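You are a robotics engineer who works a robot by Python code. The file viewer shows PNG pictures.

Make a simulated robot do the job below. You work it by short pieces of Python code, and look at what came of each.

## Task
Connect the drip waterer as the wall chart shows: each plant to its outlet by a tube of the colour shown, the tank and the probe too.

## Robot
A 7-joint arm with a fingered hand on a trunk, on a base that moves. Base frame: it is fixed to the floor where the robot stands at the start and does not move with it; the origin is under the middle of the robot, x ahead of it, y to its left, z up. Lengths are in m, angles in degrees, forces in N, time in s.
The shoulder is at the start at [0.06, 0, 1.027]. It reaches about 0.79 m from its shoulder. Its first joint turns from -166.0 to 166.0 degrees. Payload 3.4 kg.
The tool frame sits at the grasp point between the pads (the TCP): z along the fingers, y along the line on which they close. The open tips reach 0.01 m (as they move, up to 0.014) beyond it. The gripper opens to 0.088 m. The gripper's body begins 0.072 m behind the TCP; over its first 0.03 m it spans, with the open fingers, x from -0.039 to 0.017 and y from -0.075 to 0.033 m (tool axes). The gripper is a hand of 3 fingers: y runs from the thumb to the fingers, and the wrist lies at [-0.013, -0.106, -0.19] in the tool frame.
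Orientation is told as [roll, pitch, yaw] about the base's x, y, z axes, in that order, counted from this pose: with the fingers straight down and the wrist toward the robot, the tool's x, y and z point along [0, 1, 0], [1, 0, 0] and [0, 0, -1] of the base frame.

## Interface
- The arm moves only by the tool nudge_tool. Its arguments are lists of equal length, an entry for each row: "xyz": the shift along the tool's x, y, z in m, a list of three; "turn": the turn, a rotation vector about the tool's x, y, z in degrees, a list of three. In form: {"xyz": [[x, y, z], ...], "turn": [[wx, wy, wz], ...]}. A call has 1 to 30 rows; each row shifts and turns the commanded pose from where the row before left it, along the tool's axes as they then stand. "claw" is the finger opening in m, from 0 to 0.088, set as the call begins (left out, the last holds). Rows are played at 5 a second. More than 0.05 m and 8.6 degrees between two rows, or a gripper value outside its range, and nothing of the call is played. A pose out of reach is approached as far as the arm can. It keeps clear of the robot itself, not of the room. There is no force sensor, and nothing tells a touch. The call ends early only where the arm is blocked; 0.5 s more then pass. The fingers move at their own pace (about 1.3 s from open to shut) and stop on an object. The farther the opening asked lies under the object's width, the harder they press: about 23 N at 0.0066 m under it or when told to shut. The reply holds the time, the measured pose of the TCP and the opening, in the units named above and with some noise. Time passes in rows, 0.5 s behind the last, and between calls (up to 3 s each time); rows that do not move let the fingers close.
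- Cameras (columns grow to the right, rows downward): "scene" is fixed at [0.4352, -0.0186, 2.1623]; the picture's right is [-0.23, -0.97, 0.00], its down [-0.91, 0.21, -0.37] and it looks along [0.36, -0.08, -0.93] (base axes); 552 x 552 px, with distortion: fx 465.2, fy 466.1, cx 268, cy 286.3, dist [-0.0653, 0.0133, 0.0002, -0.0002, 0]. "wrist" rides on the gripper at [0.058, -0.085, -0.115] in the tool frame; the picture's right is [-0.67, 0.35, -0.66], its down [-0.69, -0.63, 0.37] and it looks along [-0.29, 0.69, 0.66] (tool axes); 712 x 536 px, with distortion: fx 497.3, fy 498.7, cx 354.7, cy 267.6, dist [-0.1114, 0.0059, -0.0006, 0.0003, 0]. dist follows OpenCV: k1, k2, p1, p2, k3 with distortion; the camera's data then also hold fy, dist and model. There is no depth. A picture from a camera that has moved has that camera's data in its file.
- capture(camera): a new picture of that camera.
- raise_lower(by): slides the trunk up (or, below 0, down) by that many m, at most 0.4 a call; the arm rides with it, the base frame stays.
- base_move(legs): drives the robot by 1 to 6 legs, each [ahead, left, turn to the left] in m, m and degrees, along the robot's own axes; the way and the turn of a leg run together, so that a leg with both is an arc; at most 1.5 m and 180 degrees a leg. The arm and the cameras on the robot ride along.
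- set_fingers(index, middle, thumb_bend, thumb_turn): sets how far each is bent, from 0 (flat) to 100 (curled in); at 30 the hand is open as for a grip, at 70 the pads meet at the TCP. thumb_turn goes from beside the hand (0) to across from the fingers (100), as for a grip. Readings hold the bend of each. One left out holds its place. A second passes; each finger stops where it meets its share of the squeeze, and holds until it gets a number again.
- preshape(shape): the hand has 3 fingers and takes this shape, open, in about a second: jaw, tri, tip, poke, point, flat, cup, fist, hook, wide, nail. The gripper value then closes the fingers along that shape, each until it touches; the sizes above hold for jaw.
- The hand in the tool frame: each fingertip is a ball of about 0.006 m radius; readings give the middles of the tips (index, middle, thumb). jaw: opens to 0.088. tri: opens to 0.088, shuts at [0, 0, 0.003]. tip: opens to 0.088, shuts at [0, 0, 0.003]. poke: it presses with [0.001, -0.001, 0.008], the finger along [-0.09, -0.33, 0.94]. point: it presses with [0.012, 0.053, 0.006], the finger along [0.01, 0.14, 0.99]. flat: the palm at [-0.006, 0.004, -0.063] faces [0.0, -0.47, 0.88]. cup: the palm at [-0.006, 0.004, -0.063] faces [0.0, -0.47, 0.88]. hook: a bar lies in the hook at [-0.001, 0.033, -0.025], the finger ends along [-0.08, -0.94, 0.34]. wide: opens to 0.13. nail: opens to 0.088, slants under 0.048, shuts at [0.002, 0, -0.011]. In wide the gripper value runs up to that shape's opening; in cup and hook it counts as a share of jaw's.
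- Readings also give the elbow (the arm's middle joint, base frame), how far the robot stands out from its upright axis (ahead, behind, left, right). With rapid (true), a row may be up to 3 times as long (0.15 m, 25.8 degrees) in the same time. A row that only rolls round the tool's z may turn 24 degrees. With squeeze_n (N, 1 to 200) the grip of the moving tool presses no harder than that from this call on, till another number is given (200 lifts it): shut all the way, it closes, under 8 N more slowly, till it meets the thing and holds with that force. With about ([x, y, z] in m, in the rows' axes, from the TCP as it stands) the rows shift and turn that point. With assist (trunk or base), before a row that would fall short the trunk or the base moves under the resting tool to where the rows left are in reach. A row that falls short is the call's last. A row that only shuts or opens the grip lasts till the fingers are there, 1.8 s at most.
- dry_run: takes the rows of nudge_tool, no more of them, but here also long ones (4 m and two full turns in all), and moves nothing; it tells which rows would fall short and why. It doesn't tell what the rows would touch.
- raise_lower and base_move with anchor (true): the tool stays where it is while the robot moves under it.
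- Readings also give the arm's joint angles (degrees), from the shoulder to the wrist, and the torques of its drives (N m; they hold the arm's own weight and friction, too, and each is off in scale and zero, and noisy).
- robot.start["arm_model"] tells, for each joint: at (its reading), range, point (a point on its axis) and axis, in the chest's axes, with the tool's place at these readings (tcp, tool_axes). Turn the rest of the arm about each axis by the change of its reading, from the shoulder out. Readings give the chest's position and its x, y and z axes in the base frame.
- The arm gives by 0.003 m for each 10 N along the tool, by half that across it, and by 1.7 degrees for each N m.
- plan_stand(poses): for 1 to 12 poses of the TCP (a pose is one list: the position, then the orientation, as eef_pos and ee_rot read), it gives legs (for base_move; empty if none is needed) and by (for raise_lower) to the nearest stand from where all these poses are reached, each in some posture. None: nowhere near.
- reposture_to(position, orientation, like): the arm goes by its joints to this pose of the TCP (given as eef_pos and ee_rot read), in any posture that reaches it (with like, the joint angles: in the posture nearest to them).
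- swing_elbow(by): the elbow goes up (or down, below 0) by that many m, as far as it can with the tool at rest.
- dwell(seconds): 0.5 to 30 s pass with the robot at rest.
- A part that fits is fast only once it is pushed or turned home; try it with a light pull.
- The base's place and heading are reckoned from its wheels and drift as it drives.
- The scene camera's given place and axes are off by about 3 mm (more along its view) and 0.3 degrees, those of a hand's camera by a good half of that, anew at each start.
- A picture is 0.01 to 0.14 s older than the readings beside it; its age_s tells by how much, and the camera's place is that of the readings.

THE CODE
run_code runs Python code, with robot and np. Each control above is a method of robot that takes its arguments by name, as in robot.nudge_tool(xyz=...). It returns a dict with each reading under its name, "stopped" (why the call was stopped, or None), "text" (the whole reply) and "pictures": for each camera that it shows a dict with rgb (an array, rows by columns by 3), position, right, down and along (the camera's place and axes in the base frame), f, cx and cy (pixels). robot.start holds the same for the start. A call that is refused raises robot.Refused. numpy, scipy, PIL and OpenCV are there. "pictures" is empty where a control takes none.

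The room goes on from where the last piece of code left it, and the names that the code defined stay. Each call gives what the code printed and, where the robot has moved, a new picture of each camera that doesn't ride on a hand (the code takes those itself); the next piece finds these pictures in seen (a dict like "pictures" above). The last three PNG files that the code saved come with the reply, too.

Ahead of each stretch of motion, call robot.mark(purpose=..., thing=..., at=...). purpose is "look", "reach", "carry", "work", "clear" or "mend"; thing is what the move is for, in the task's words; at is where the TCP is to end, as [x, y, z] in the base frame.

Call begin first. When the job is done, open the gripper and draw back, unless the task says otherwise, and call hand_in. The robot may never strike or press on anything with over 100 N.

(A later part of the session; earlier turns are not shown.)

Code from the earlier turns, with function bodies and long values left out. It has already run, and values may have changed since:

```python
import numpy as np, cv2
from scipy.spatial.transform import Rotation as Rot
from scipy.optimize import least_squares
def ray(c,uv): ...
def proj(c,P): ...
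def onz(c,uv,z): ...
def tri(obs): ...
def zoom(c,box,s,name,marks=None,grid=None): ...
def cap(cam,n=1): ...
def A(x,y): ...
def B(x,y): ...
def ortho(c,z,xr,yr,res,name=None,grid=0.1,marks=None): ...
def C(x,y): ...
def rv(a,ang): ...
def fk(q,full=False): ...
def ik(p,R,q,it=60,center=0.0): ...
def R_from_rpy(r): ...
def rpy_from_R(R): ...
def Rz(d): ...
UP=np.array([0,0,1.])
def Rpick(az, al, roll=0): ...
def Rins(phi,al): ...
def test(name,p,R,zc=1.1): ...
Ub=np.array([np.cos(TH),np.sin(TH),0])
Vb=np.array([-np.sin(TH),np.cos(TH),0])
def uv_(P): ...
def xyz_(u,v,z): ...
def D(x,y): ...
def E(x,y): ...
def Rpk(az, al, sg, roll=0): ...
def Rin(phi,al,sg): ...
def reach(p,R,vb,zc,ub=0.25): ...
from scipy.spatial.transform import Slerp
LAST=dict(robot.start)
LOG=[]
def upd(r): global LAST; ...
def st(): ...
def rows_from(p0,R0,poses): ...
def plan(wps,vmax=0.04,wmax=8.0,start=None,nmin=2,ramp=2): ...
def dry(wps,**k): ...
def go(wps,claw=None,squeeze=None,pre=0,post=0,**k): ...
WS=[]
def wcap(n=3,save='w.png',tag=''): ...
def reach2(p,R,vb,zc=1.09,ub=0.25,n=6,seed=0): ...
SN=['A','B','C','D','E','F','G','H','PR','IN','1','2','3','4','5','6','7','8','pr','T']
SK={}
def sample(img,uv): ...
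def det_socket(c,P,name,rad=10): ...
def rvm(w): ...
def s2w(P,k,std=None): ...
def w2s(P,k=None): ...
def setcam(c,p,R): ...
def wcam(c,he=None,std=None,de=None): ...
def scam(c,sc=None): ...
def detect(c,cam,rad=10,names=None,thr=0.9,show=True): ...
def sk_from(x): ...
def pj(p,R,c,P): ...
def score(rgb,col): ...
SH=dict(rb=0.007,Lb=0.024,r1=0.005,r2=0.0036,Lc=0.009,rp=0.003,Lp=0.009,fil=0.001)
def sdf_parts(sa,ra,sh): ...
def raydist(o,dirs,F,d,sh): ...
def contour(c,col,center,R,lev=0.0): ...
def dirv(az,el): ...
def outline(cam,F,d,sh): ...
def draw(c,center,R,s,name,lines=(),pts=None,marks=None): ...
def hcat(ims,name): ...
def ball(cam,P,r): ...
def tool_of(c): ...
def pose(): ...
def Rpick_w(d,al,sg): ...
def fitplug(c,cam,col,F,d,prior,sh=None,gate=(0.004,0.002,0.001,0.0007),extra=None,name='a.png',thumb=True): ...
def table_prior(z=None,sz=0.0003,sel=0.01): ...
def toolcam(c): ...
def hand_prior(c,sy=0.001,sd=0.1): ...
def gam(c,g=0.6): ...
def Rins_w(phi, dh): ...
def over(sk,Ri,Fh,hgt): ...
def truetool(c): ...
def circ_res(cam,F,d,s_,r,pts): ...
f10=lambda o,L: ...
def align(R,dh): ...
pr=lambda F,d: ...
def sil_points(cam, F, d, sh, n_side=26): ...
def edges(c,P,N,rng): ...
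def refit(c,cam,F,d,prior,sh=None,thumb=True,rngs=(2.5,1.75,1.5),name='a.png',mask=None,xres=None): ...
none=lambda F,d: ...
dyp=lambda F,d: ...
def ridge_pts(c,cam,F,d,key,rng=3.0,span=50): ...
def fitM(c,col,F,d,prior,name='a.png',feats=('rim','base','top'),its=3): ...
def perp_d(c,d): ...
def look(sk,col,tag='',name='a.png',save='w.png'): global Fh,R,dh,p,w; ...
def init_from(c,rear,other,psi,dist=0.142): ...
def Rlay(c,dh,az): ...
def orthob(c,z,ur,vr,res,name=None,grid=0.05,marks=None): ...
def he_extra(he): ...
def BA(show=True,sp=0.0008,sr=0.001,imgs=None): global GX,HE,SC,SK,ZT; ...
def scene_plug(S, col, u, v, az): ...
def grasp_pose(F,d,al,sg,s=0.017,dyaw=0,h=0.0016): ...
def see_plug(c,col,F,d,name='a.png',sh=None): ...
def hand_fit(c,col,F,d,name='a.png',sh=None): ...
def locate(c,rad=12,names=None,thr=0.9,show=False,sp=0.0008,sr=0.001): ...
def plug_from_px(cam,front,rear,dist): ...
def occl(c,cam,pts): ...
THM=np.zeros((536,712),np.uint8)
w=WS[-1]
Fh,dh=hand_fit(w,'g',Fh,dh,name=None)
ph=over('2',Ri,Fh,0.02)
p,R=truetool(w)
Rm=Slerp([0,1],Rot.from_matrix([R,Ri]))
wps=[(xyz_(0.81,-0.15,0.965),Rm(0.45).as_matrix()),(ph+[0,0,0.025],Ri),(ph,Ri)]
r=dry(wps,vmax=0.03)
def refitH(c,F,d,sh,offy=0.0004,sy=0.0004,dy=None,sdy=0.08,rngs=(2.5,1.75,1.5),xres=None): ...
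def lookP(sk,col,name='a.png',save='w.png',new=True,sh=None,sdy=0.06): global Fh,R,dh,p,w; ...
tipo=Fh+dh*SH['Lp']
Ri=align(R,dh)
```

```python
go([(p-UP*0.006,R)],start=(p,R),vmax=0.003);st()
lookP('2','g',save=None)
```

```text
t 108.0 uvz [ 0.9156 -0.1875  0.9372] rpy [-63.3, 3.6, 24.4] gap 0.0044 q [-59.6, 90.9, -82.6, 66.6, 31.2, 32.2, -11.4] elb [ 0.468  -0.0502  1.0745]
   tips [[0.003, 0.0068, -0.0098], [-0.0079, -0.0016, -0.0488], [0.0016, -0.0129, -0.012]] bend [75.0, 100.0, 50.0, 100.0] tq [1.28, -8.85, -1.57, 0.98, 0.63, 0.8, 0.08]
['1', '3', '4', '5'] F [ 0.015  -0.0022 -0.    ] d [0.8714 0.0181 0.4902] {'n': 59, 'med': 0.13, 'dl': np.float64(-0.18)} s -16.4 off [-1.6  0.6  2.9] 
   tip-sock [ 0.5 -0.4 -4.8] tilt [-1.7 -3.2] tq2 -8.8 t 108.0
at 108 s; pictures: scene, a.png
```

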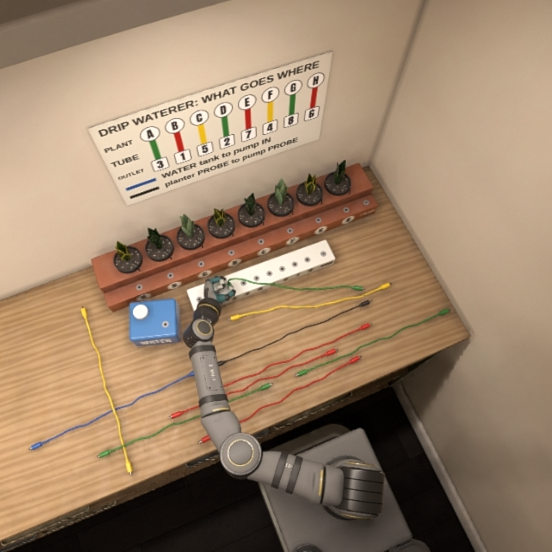

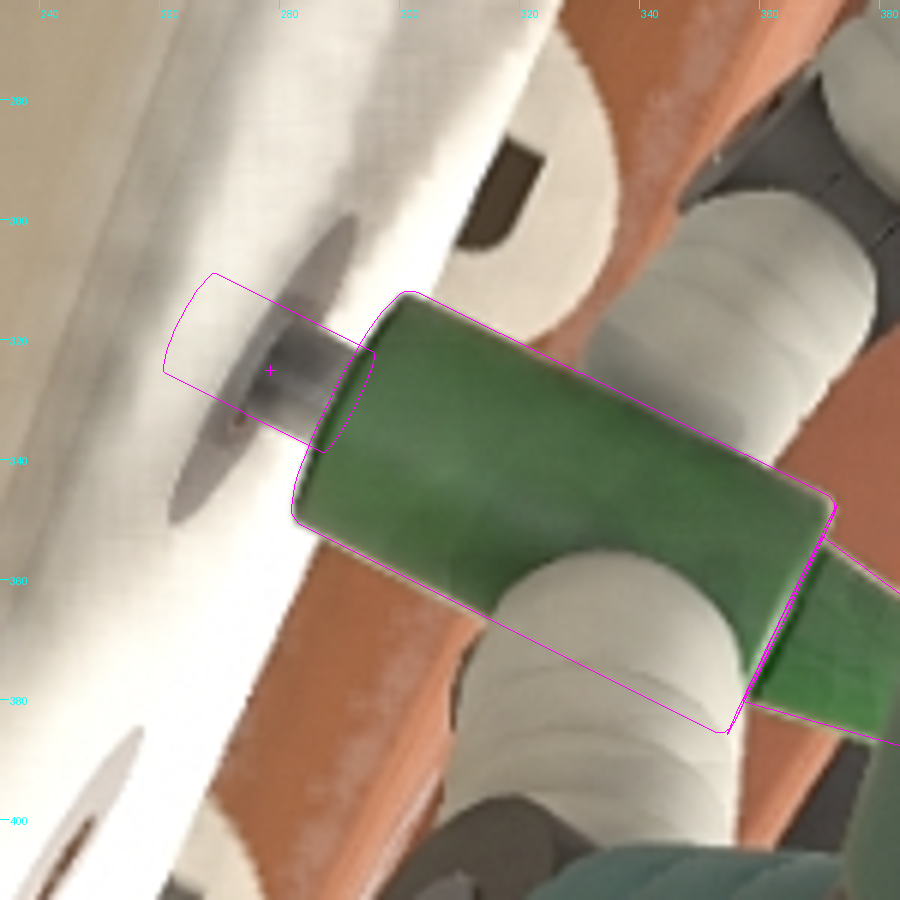

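```python
def force(ref,cur=None):
    cur=cur or LAST;q=cur['joint angles'];pp,RR,pts,axs=fk(q,True);J=np.cross(axs,pp-pts)
    dt=np.array(cur['joint torques'])-np.array(ref['joint torques']);wt=np.array([.6,.6,.6,.8,3,3,5])
    f=np.linalg.lstsq(J*wt[:,None],dt*wt,rcond=None)[0];return np.round(uv_(np.array(cur['chest axes']).T@f),1)
ref=LOG[-3];print(force(ref,LOG[-2]),force(ref))
go([(p-UP*0.006-Vb*0.0012-Ub*0.0006,R)],start=(p,R),vmax=0.003,squeeze=18);st()
lookP('2','g',save=None);print(force(ref))
```

```text
[ 0.5 -0.3 -2.6] [-1.4 -1.1 -9.1]
t 109.5 uvz [ 0.9145 -0.1892  0.9326] rpy [-63.2, 3.3, 24.4] gap 0.0046 q [-59.4, 91.5, -82.4, 66.4, 31.2, 31.9, -10.9] elb [ 0.4718 -0.0512  1.0749]
   tips [[0.0028, 0.0059, -0.01], [-0.0079, -0.0016, -0.0488], [0.0016, -0.0129, -0.012]] bend [75.0, 100.0, 50.0, 100.0] tq [1.44, -8.65, -0.79, 1.38, 0.72, 0.98, 0.09]
de [ 0.6   0.7  -0.44 -0.49  0.76 -2.53] ['D', '1', '3', '4', '5'] res [-4.7  1.4  0.2 -0.6 -0.2  0.4  0.3 -0.3  0.3  0. ]
['D', '1', '3', '4', '5'] F [ 0.0151 -0.0027 -0.0013] d [0.8851 0.0201 0.465 ] {'n': 57, 'med': 0.15, 'dl': np.float64(-0.15)} s -15.9 off [-1.2  0.5  2.3] 
   tip-sock [ 0.4 -0.9 -9.4] tilt [-1.9 -1.5] tq2 -8.7 t 109.5
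[ -1.9  -1.5 -10.1]
at 109 s; pictures: scene, a.png
```

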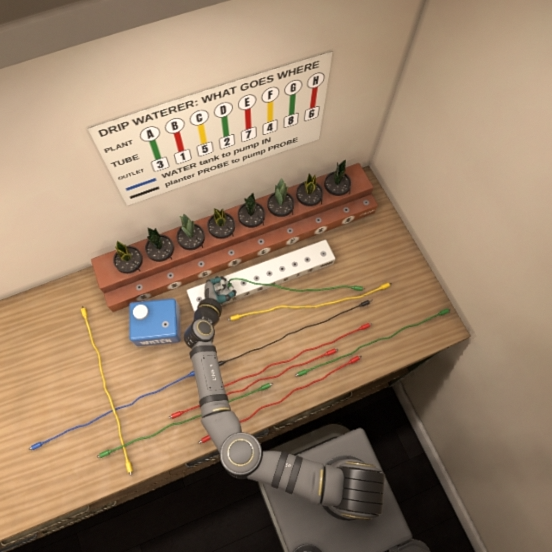

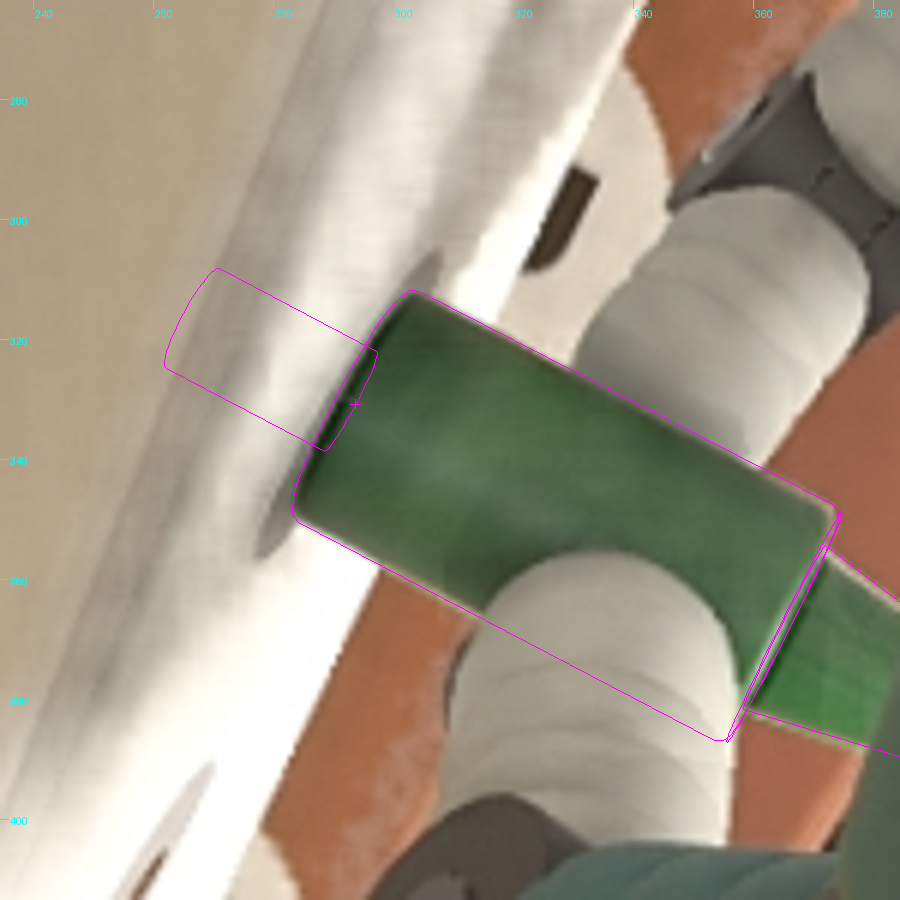

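```python
WS[-1]['obs'].pop('D',None)
go([(p+UP*0.009,R)],start=(p,R),vmax=0.004);st()
lookP('2','g',save=None);print(force(ref))
```

```text
t 110.6 uvz [ 0.9156 -0.1893  0.9344] rpy [-63.2, 3.5, 24.3] gap 0.0042 q [-59.8, 90.7, -82.2, 67.3, 31.0, 31.8, -11.5] elb [ 0.4681 -0.0491  1.0777]
   tips [[0.0027, 0.0067, -0.009], [-0.0079, -0.0016, -0.0488], [0.0033, -0.013, -0.0121]] bend [75.0, 100.0, 50.0, 100.0] tq [0.98, -13.3, -7.13, 0.72, -0.65, -0.04, -0.14]
de [ 0.8   0.15 -0.69 -1.51  4.72  0.47] ['D', '1', '3', '4', '5'] res [-6.  -2.7 -0.1  0.1  0.3  0.   0.5 -0.2  0.   0.9]
['D', '1', '3', '4', '5'] F [ 0.0186 -0.0024 -0.0015] d [0.9367 0.0123 0.3498] {'n': 59, 'med': 0.14, 'dl': np.float64(-0.12)} s -17.8 off [-1.1  0.5  2.8] 
   tip-sock [-1.5  1.5 -9.9] tilt [-4.7  5.4] tq2 -13.3 t 110.6
[-1.7 -0.5  2.5]
at 111 s; pictures: scene, a.png
```

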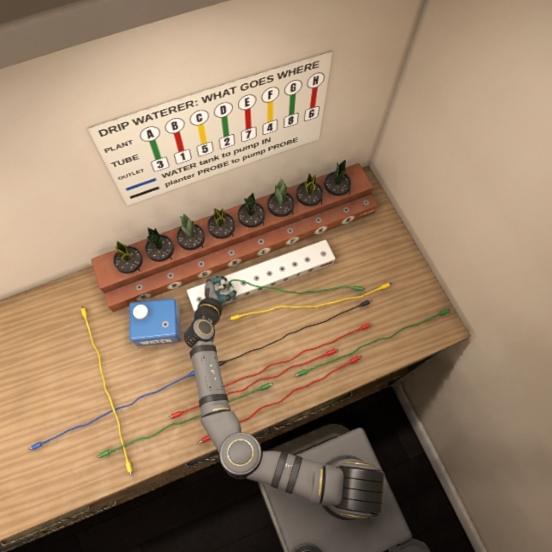

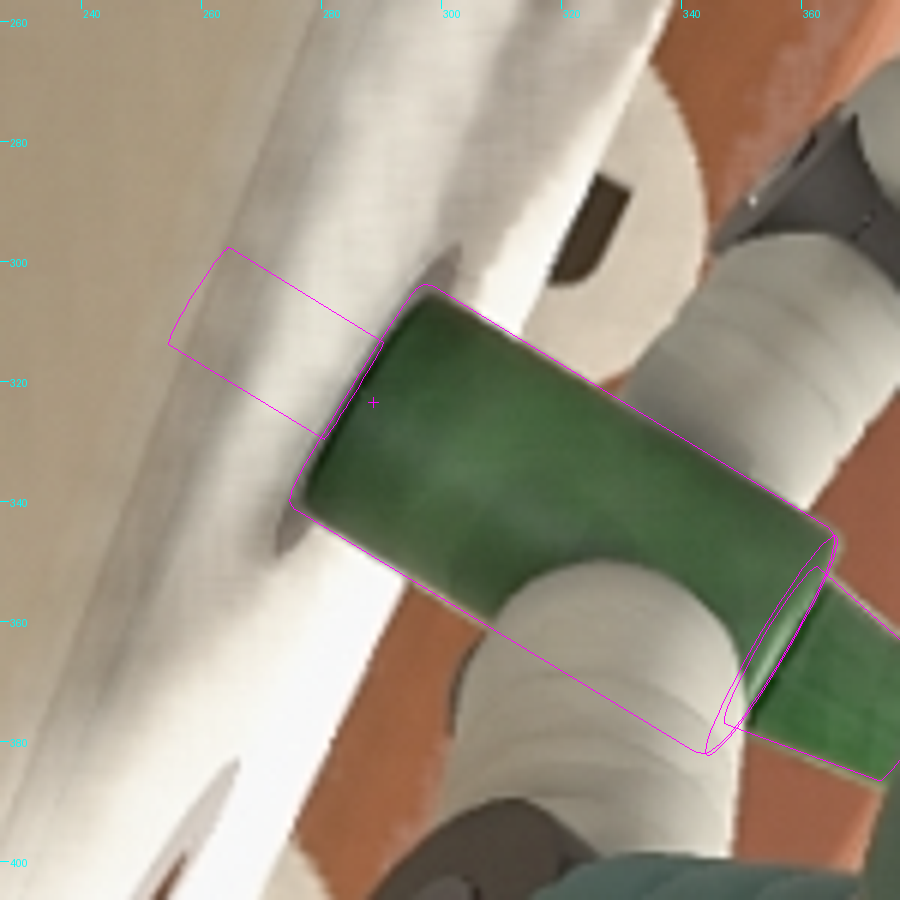

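```python
WS[-1]['obs'].pop('D',None);DONE={'2':'g'}
SNF=[k for k in SN if k!='T' and k not in DONE]
p,R=pose();h=R[:,2].copy();h[2]=0;h/=np.linalg.norm(h)
robot.mark(purpose='clear',thing='green plug in outlet 2',at=list(p-h*0.03+UP*0.03))
go([(p-h*0.012+UP*0.003,R),(p-h*0.03+UP*0.03-Ub*0.005,R)],claw=0.024,pre=2,vmax=0.02);st()
w=wcap(n=1,tag='2 clear');locate(w,show=True)
S=scam(cap('scene',4));orthob(S,0.886,(0.6,1.05),(-0.75,0.1),0.0005,'a.png')
```

```text
t 113.3 uvz [ 0.9034 -0.1618  0.966 ] rpy [-63.2, 3.5, 24.3] gap 0.025 q [-63.4, 89.1, -85.6, 67.4, 32.9, 36.7, -13.6] elb [ 0.4524 -0.0409  1.0864]
   tips [[0.0019, 0.0185, -0.0099], [-0.0076, -0.0032, -0.0412], [0.0022, -0.0192, -0.0106]] bend [70.0, 93.0, 50.0, 100.0] tq [1.59, -12.66, -6.43, -0.14, -0.38, -0.19, -0.02]
C [2.9 1.2] 0.95 108 ok | D [2.4 0.8] 0.96 99 ok | E [2.1 0.1] 0.93 94 ok | F [ 2.2 -0.1] 0.91 81 ok | G [ 1.7 -0.4] 0.80 64  | IN [5.1 3.3] 0.98 132 ok | 1 [4.8 1.2] 0.97 102 ok | 3 [3.8 0.5] 0.97 115 ok | 4 [3.3 0.3] 0.98 129 ok | 5 [2.8 0.1] 0.98 122 ok | 6 [ 2.6 -0.3] 0.96 104 ok | 
de [-0.96  0.24 -1.14 -0.56  0.65 -0.37] ['C', 'D', 'E', 'F', 'IN', '1', '3', '4', '5', '6'] res [-0.2  0.2 -0.  -0.2 -0.   0.2 -0.3  0.1  0.1 -0.3 -0.2  0.4 -0.1 -0.   0.  -0.1  0.3 -0.2  0.2  0.1]
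at 113 s; pictures: scene, w.png, a.png
```

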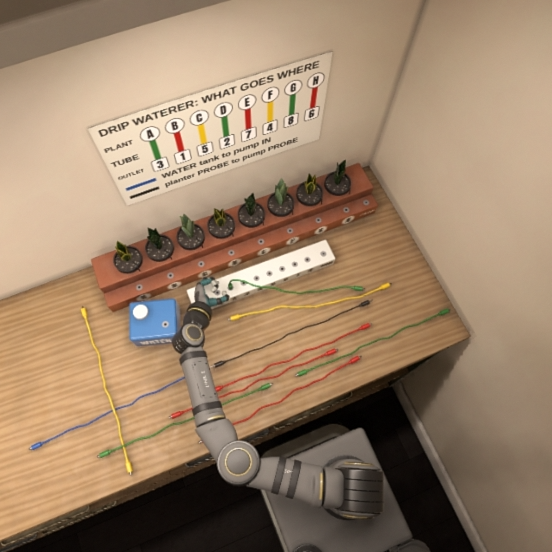

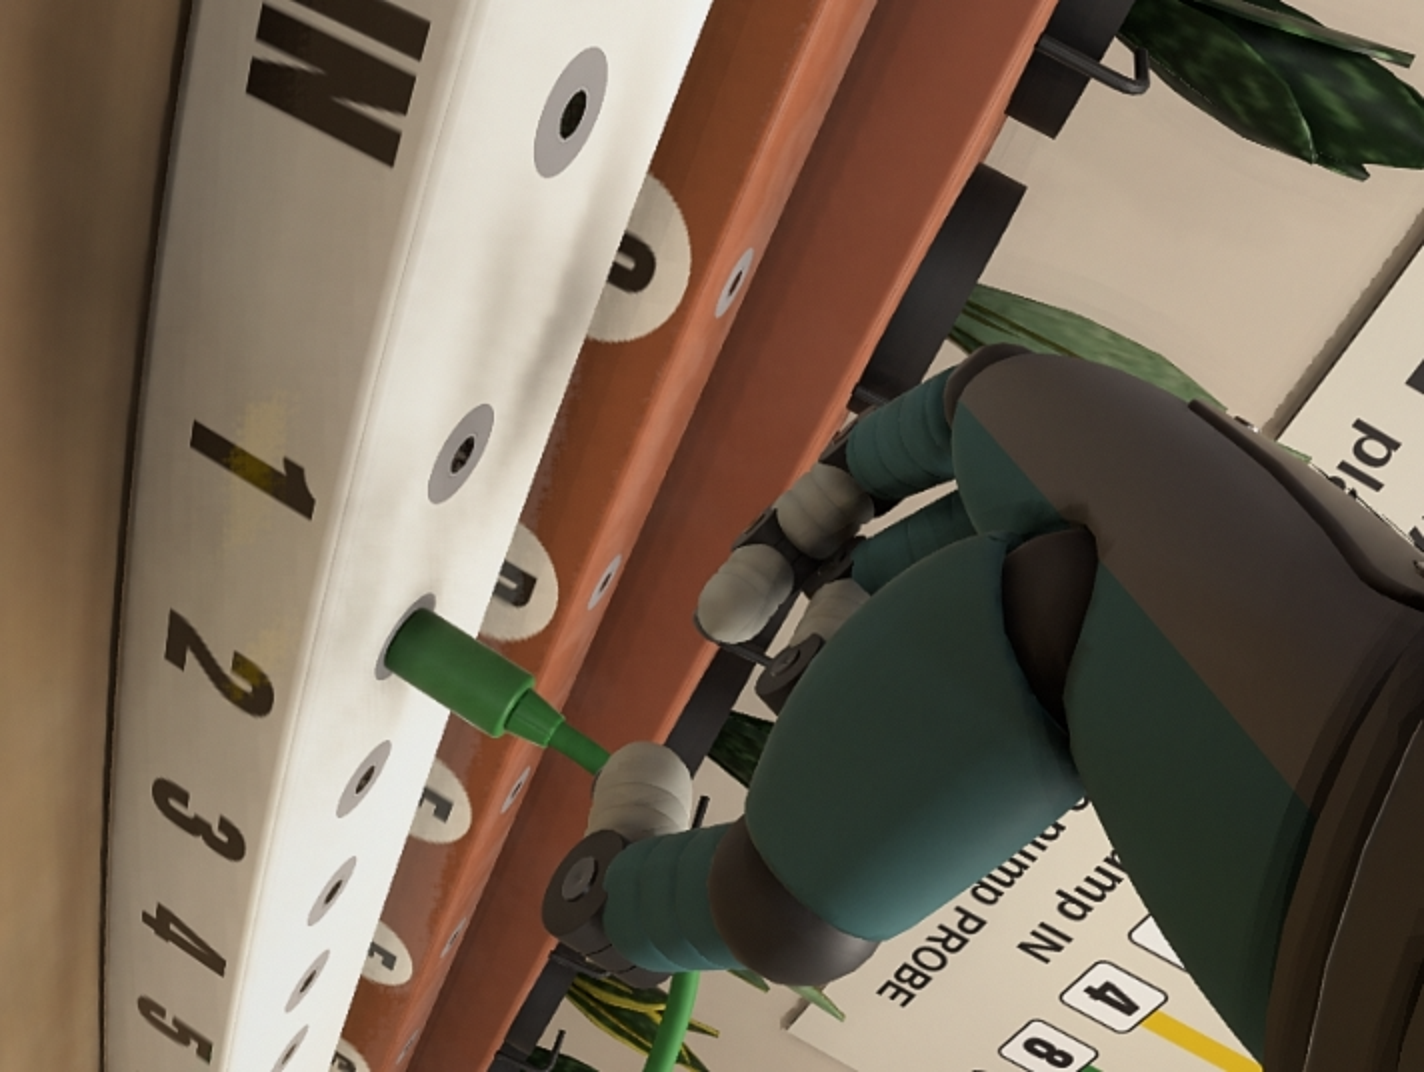

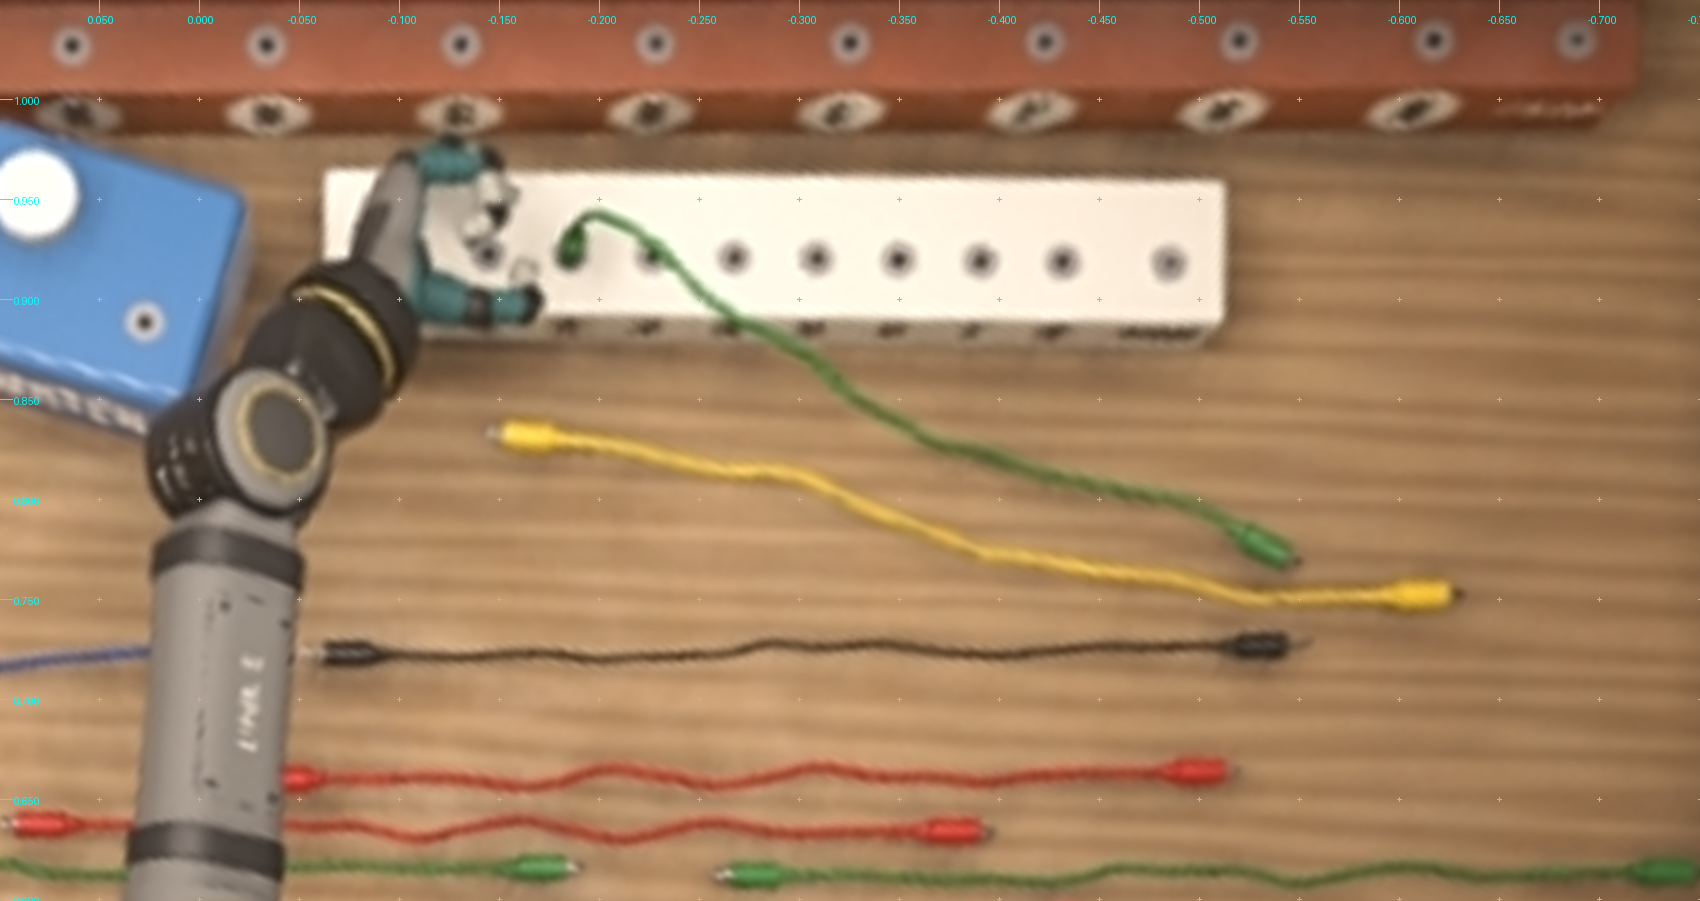

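```python
BA(2)
S=scam(cap('scene',2));F,d=scene_plug(S,'g',0.777,-0.533,-122)
pg,Rg=grasp_pose(F,d,44,-1,s=0.017)
robot.mark(purpose='reach',thing='green tube for plant D',at=list(pg))
p,R=pose();Rm=Slerp([0,1],Rot.from_matrix([R,Rg]))
wps=[(xyz_(0.83,-0.16,1.0),Rm(0.1).as_matrix()),(xyz_(0.77,-0.33,1.0),Rm(0.55).as_matrix()),(pg-0.02*Rg[:,2]+UP*0.025,Rg)]
r=dry(wps)
if 'every row' in r['text']:
    go(wps,claw=0.021);st();w=wcap(n=1,tag='G3R hover');locate(w);F,d=see_plug(w,'g',F,d)
```

```text
GX [0.9821 0.2275 0.9301 0.1737 0.0939 0.0692 0.9207 0.0129 0.9201 0.1553 0.04   0.0549 0.052  0.8481 0.1642 0.955 ]
HE [ 1.2756  0.6515 -4.0784  1.2149  0.5508 -1.7919] sd [0.2433 0.2795 0.2828 0.4678 0.5341 0.4241] extra [ 0.1654 -0.4301]
{1: array([0., 0., 0., 0., 0., 0.])}
2P 4 rms 0.34 [ 0.84  0.1  -0.84 -0.77 -0.01  0.  ]
2 clear 10 rms 0.13 [-0.61  0.02 -0.88 -0.37  0.56 -0.84]
plug [ 0.7773 -0.5308  0.8862] az -120
14 rows: every row is in reach
fingertips at the last pose, as now bent (base frame): [[0.878, -0.38, 0.925], [0.863, -0.36, 0.953], [0.843, -0.367, 0.926]]
t 116.6 uvz [ 0.7829 -0.5214  0.9195] rpy [-44.2, 0.0, -20.2] gap 0.0206 q [-33.8, 79.4, -76.5, 88.0, 41.8, 28.9, -12.8] elb [ 0.536  -0.1404  1.1258]
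   tips [[0.0023, 0.0175, -0.0106], [-0.0076, -0.0032, -0.0412], [0.0016, -0.017, -0.0126]] bend [71.0, 93.0, 50.0, 100.0] tq [1.53, -10.97, -6.23, -0.88, -0.09, -0.48, -0.02]
seen [ 0.7775 -0.5331  0.8857] az -118.8 el -1.1 moved [ 0.4 -2.4 -0.7] h 5.9 90 0.14
at 117 s; pictures: scene, w.png, a.png
```

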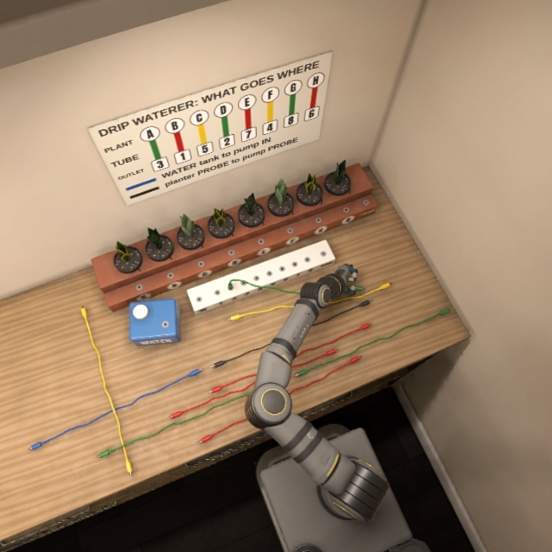

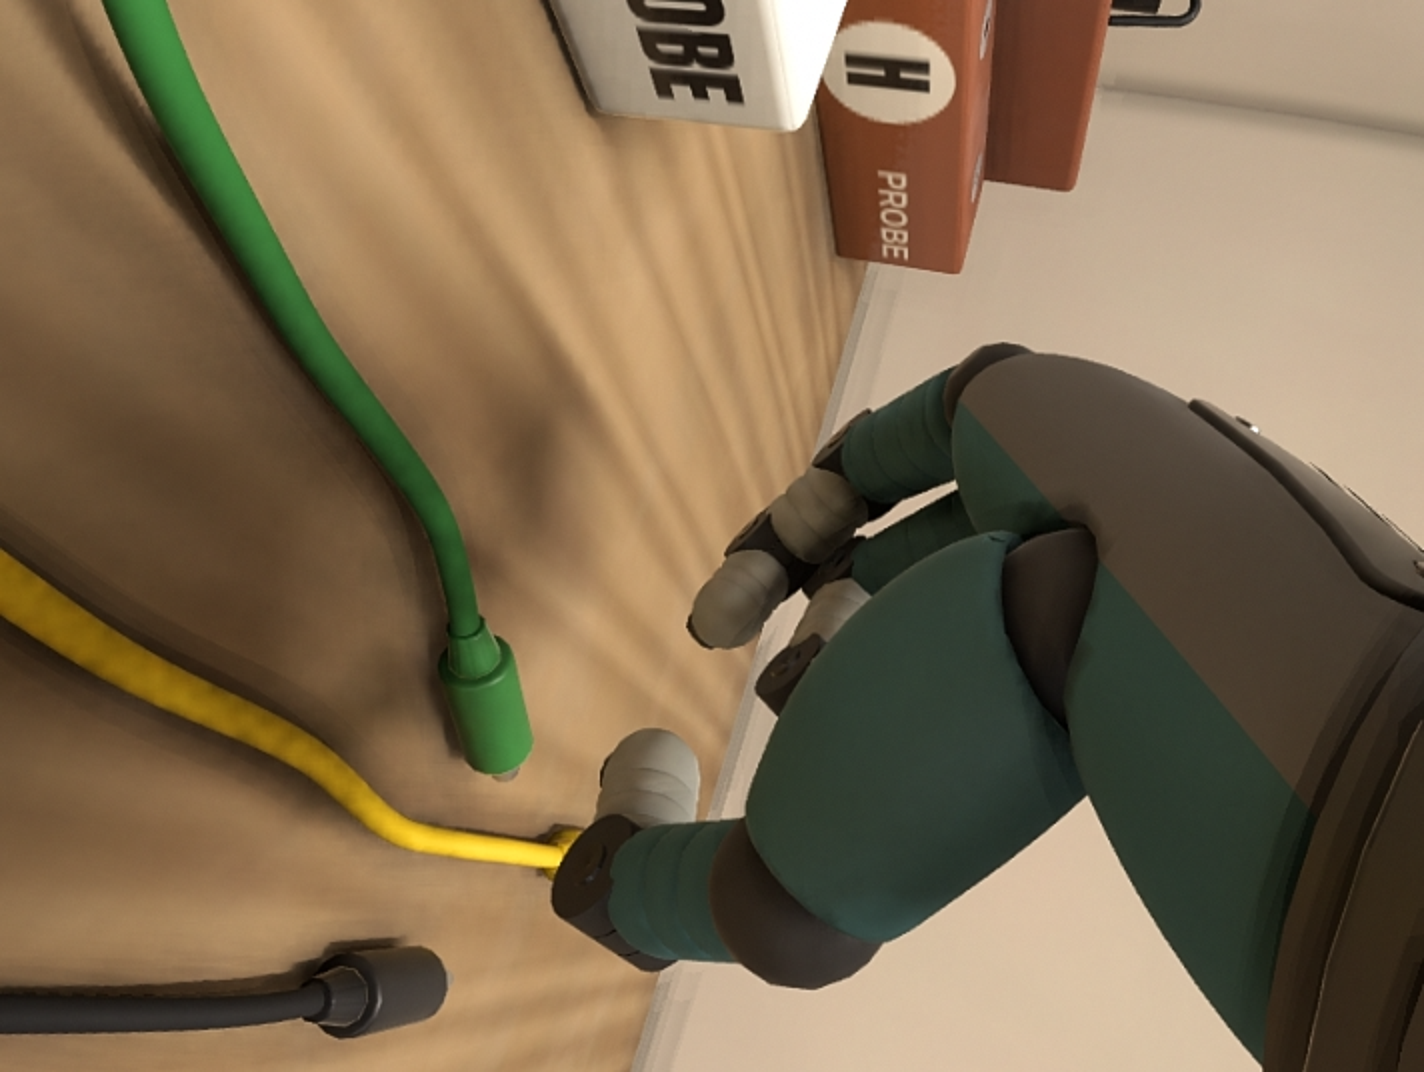

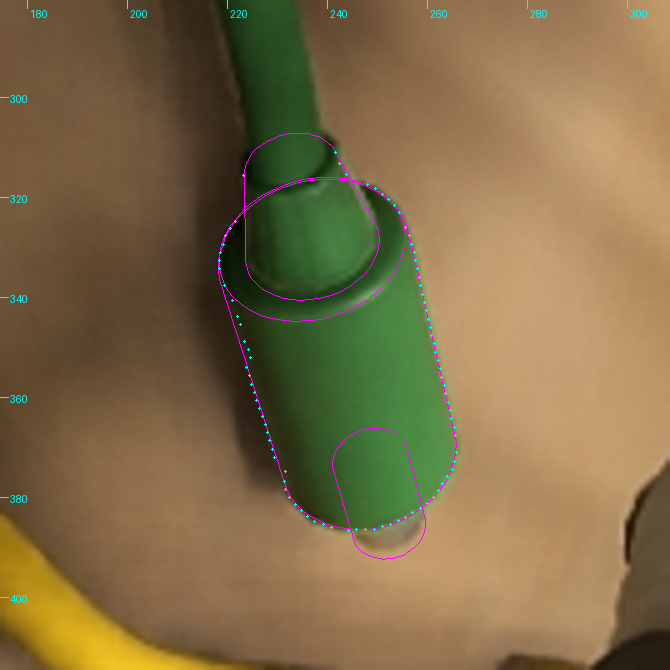

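```python
pg,Rg=grasp_pose(F,d,44,-1,s=0.015,h=0);p,R=truetool(WS[-1]);yv=Rg[:,1]
go([(pg+UP*0.016,Rg),(pg+UP*0.005+yv*0.002,Rg),(pg+UP*0.002+yv*0.016,Rg),(pg-UP*0.002+yv*0.018,Rg)],start=(p,R),vmax=0.01);st()
w=wcap(n=1,tag='G3R pre');locate(w);F,d=see_plug(w,'g',F+yv*0.014,d);p,R=truetool(w);print('to go (tool)',R.T@(grasp_pose(F,d,44,-1,h=0,s=0.016)[0]-p)*1e3,'z',(grasp_pose(F,d,44,-1,h=0,s=0.016)[0]-p)[2]*1e3,force(LOG[-2]))
```

```text
t 118.6 uvz [ 0.7878 -0.5476  0.8807] rpy [-43.9, 0.0, -19.2] gap 0.021 q [-27.7, 83.2, -72.7, 83.8, 44.7, 24.5, -13.8] elb [ 0.5494 -0.1663  1.1082]
   tips [[0.0026, 0.0157, -0.0116], [-0.0076, -0.0032, -0.0412], [0.001, -0.0173, -0.0124]] bend [71.0, 93.0, 50.0, 100.0] tq [1.17, -9.47, -4.71, -1.21, 0.29, -0.16, 0.06]
seen [ 0.7876 -0.5433  0.8842] az -124.4 el -0.1 moved [-3.2 -2.7 -1.3] h 4.4 69 0.24
to go (tool) [ 0.635  -2.0672  1.7754] z -1.7257085270417916 [ 1.   0.1 -4.2]
at 119 s; pictures: scene, w.png, a.png
```

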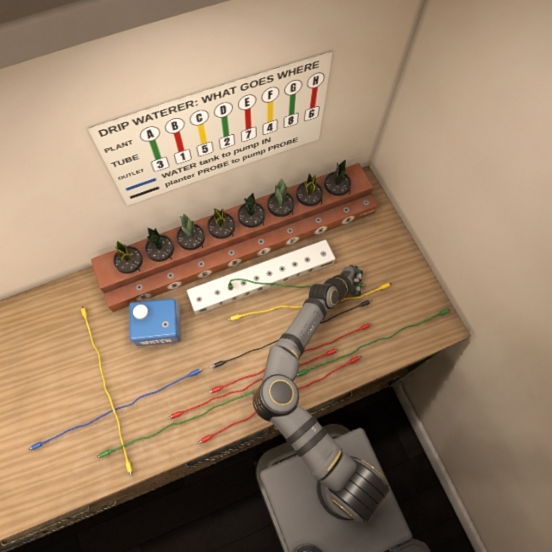

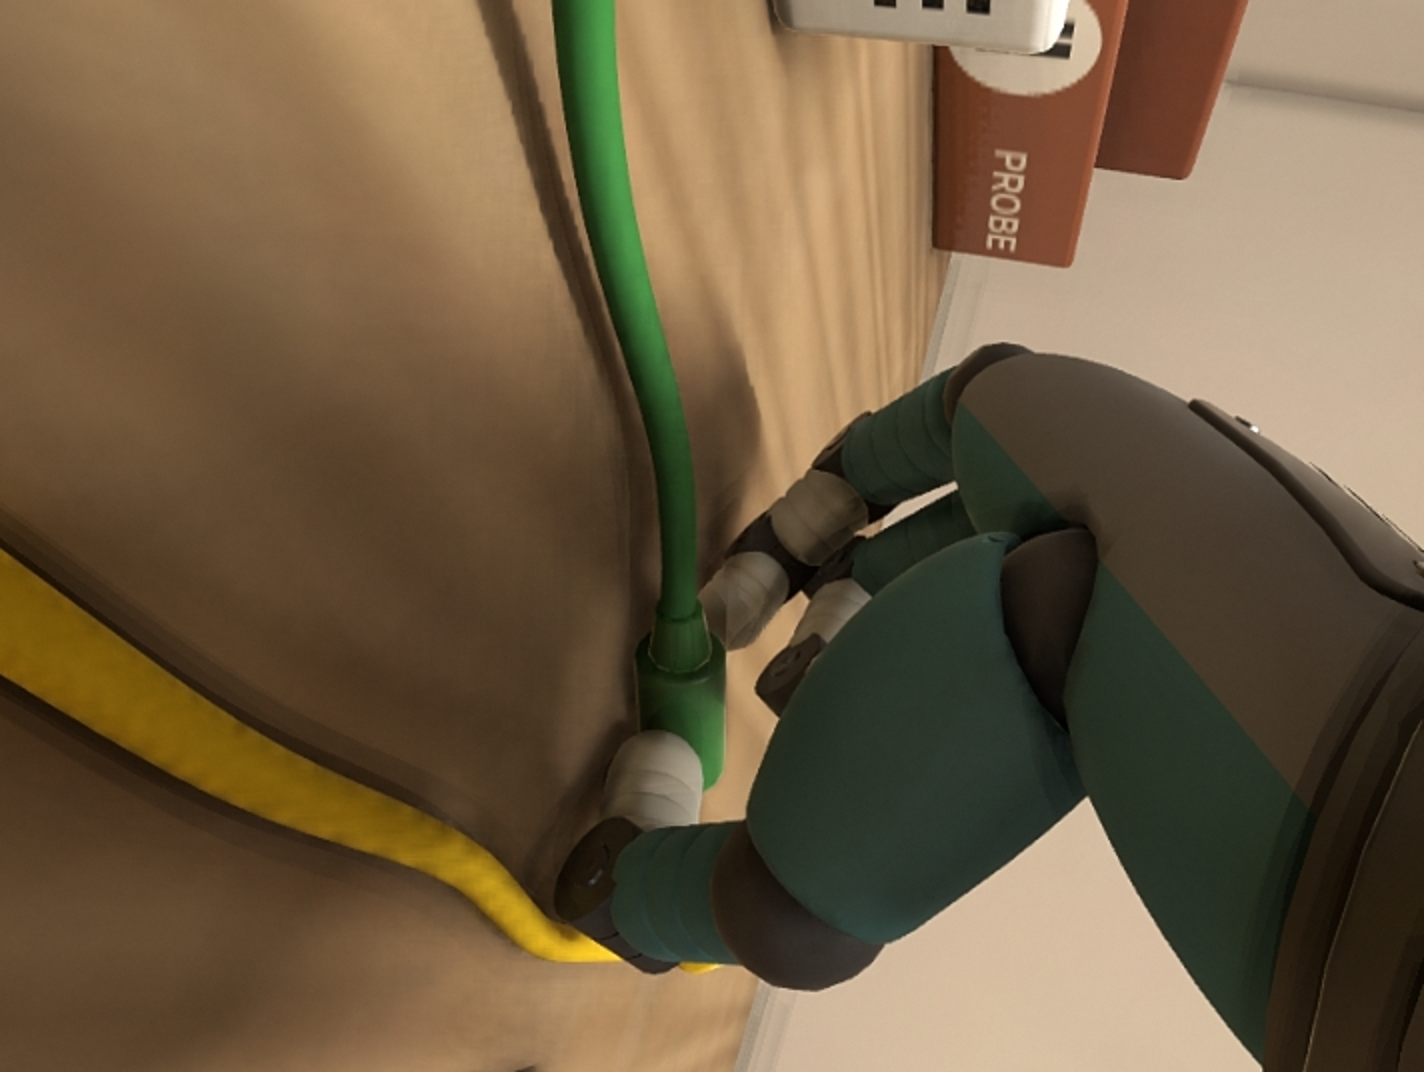

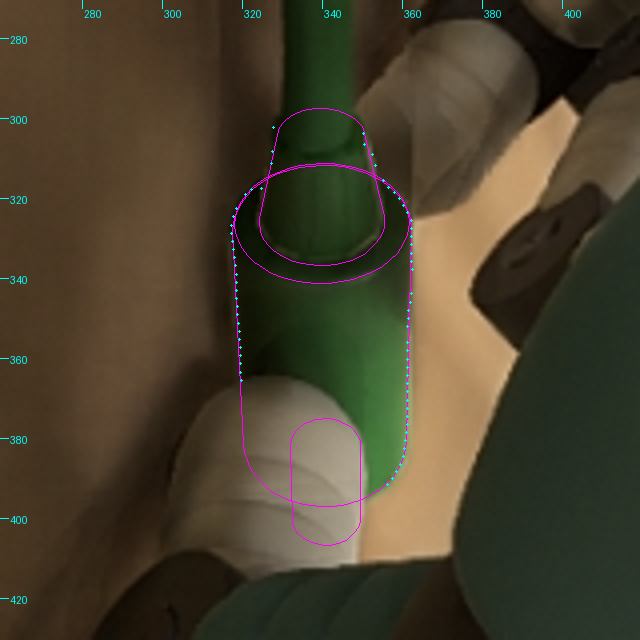

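```python
p,R=truetool(WS[-1])
go([(p-UP*0.0035-R[:,1]*0.001,R)],start=(p,R),nmin=1);print(force(LOG[-3]),LAST['eef_pos'])
upd(robot.nudge_tool(xyz=[[0,0,0]],turn=[[0,0,0]],claw=0.0,squeeze_n=9));st()
w=wcap(n=1,tag='G3R closed',save=None);p2,R2=locate(w);Fh,dh=R.T@(F-p+UP*0.002),R.T@d;Fh,dh=hand_fit(w,'g',Fh,dh,name='b.png')
robot.mark(purpose='carry',thing='green tube to plant D',at=list(SK['D']+[0,0,0.02]))
go([(p2+UP*0.03,R2)],start=(p2,R2),vmax=0.009);st()
w=wcap(n=1,tag='G3R lifted');locate(w);Fh,dh=hand_fit(w,'g',Fh,dh)
```

```text
[ -0.2   0.7 -11.5] [0.8692, -0.4067, 0.8804]
t 120.3 uvz [ 0.7899 -0.5471  0.8804] rpy [-43.8, -0.7, -19.1] gap 0.0158 q [-27.7, 83.5, -72.9, 83.6, 44.9, 24.1, -13.5] elb [ 0.5493 -0.1647  1.1092]
   tips [[0.0019, 0.0131, -0.0105], [-0.0076, -0.0032, -0.0412], [0.0016, -0.0133, -0.0113]] bend [72.0, 93.0, 50.0, 100.0] tq [0.81, -6.05, 0.8, 1.28, 0.54, 2.33, 0.04]
held F [-0.0105 -0.0065 -0.0013] d [-0.7464 -0.4379  0.5011] al 33.9 s -16.8 off [0.3 0.9 1.2] 43 0.28 [0.32 0.45 0.53 2.63 3.42]
t 122.0 uvz [ 0.788  -0.5457  0.9029] rpy [-44.0, 0.0, -19.2] gap 0.0101 q [-28.3, 80.1, -73.9, 84.6, 43.3, 25.9, -15.3] elb [ 0.5502 -0.1643  1.1227]
   tips [[0.003, 0.0104, -0.0106], [-0.0075, -0.0019, -0.0477], [0.0024, -0.0122, -0.0117]] bend [74.0, 99.0, 50.0, 100.0] tq [0.88, -11.36, -6.85, -0.71, -0.21, -0.34, -0.03]
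held F [-0.0094 -0.0041  0.0008] d [-0.7481 -0.2484  0.6153] al 39.4 s -17.2 off [0.7 1.1 1.3] 42 0.21 [0.39 0.65 0.68 2.04 2.56]
at 122 s; pictures: scene, b.png, w.png, a.png
```

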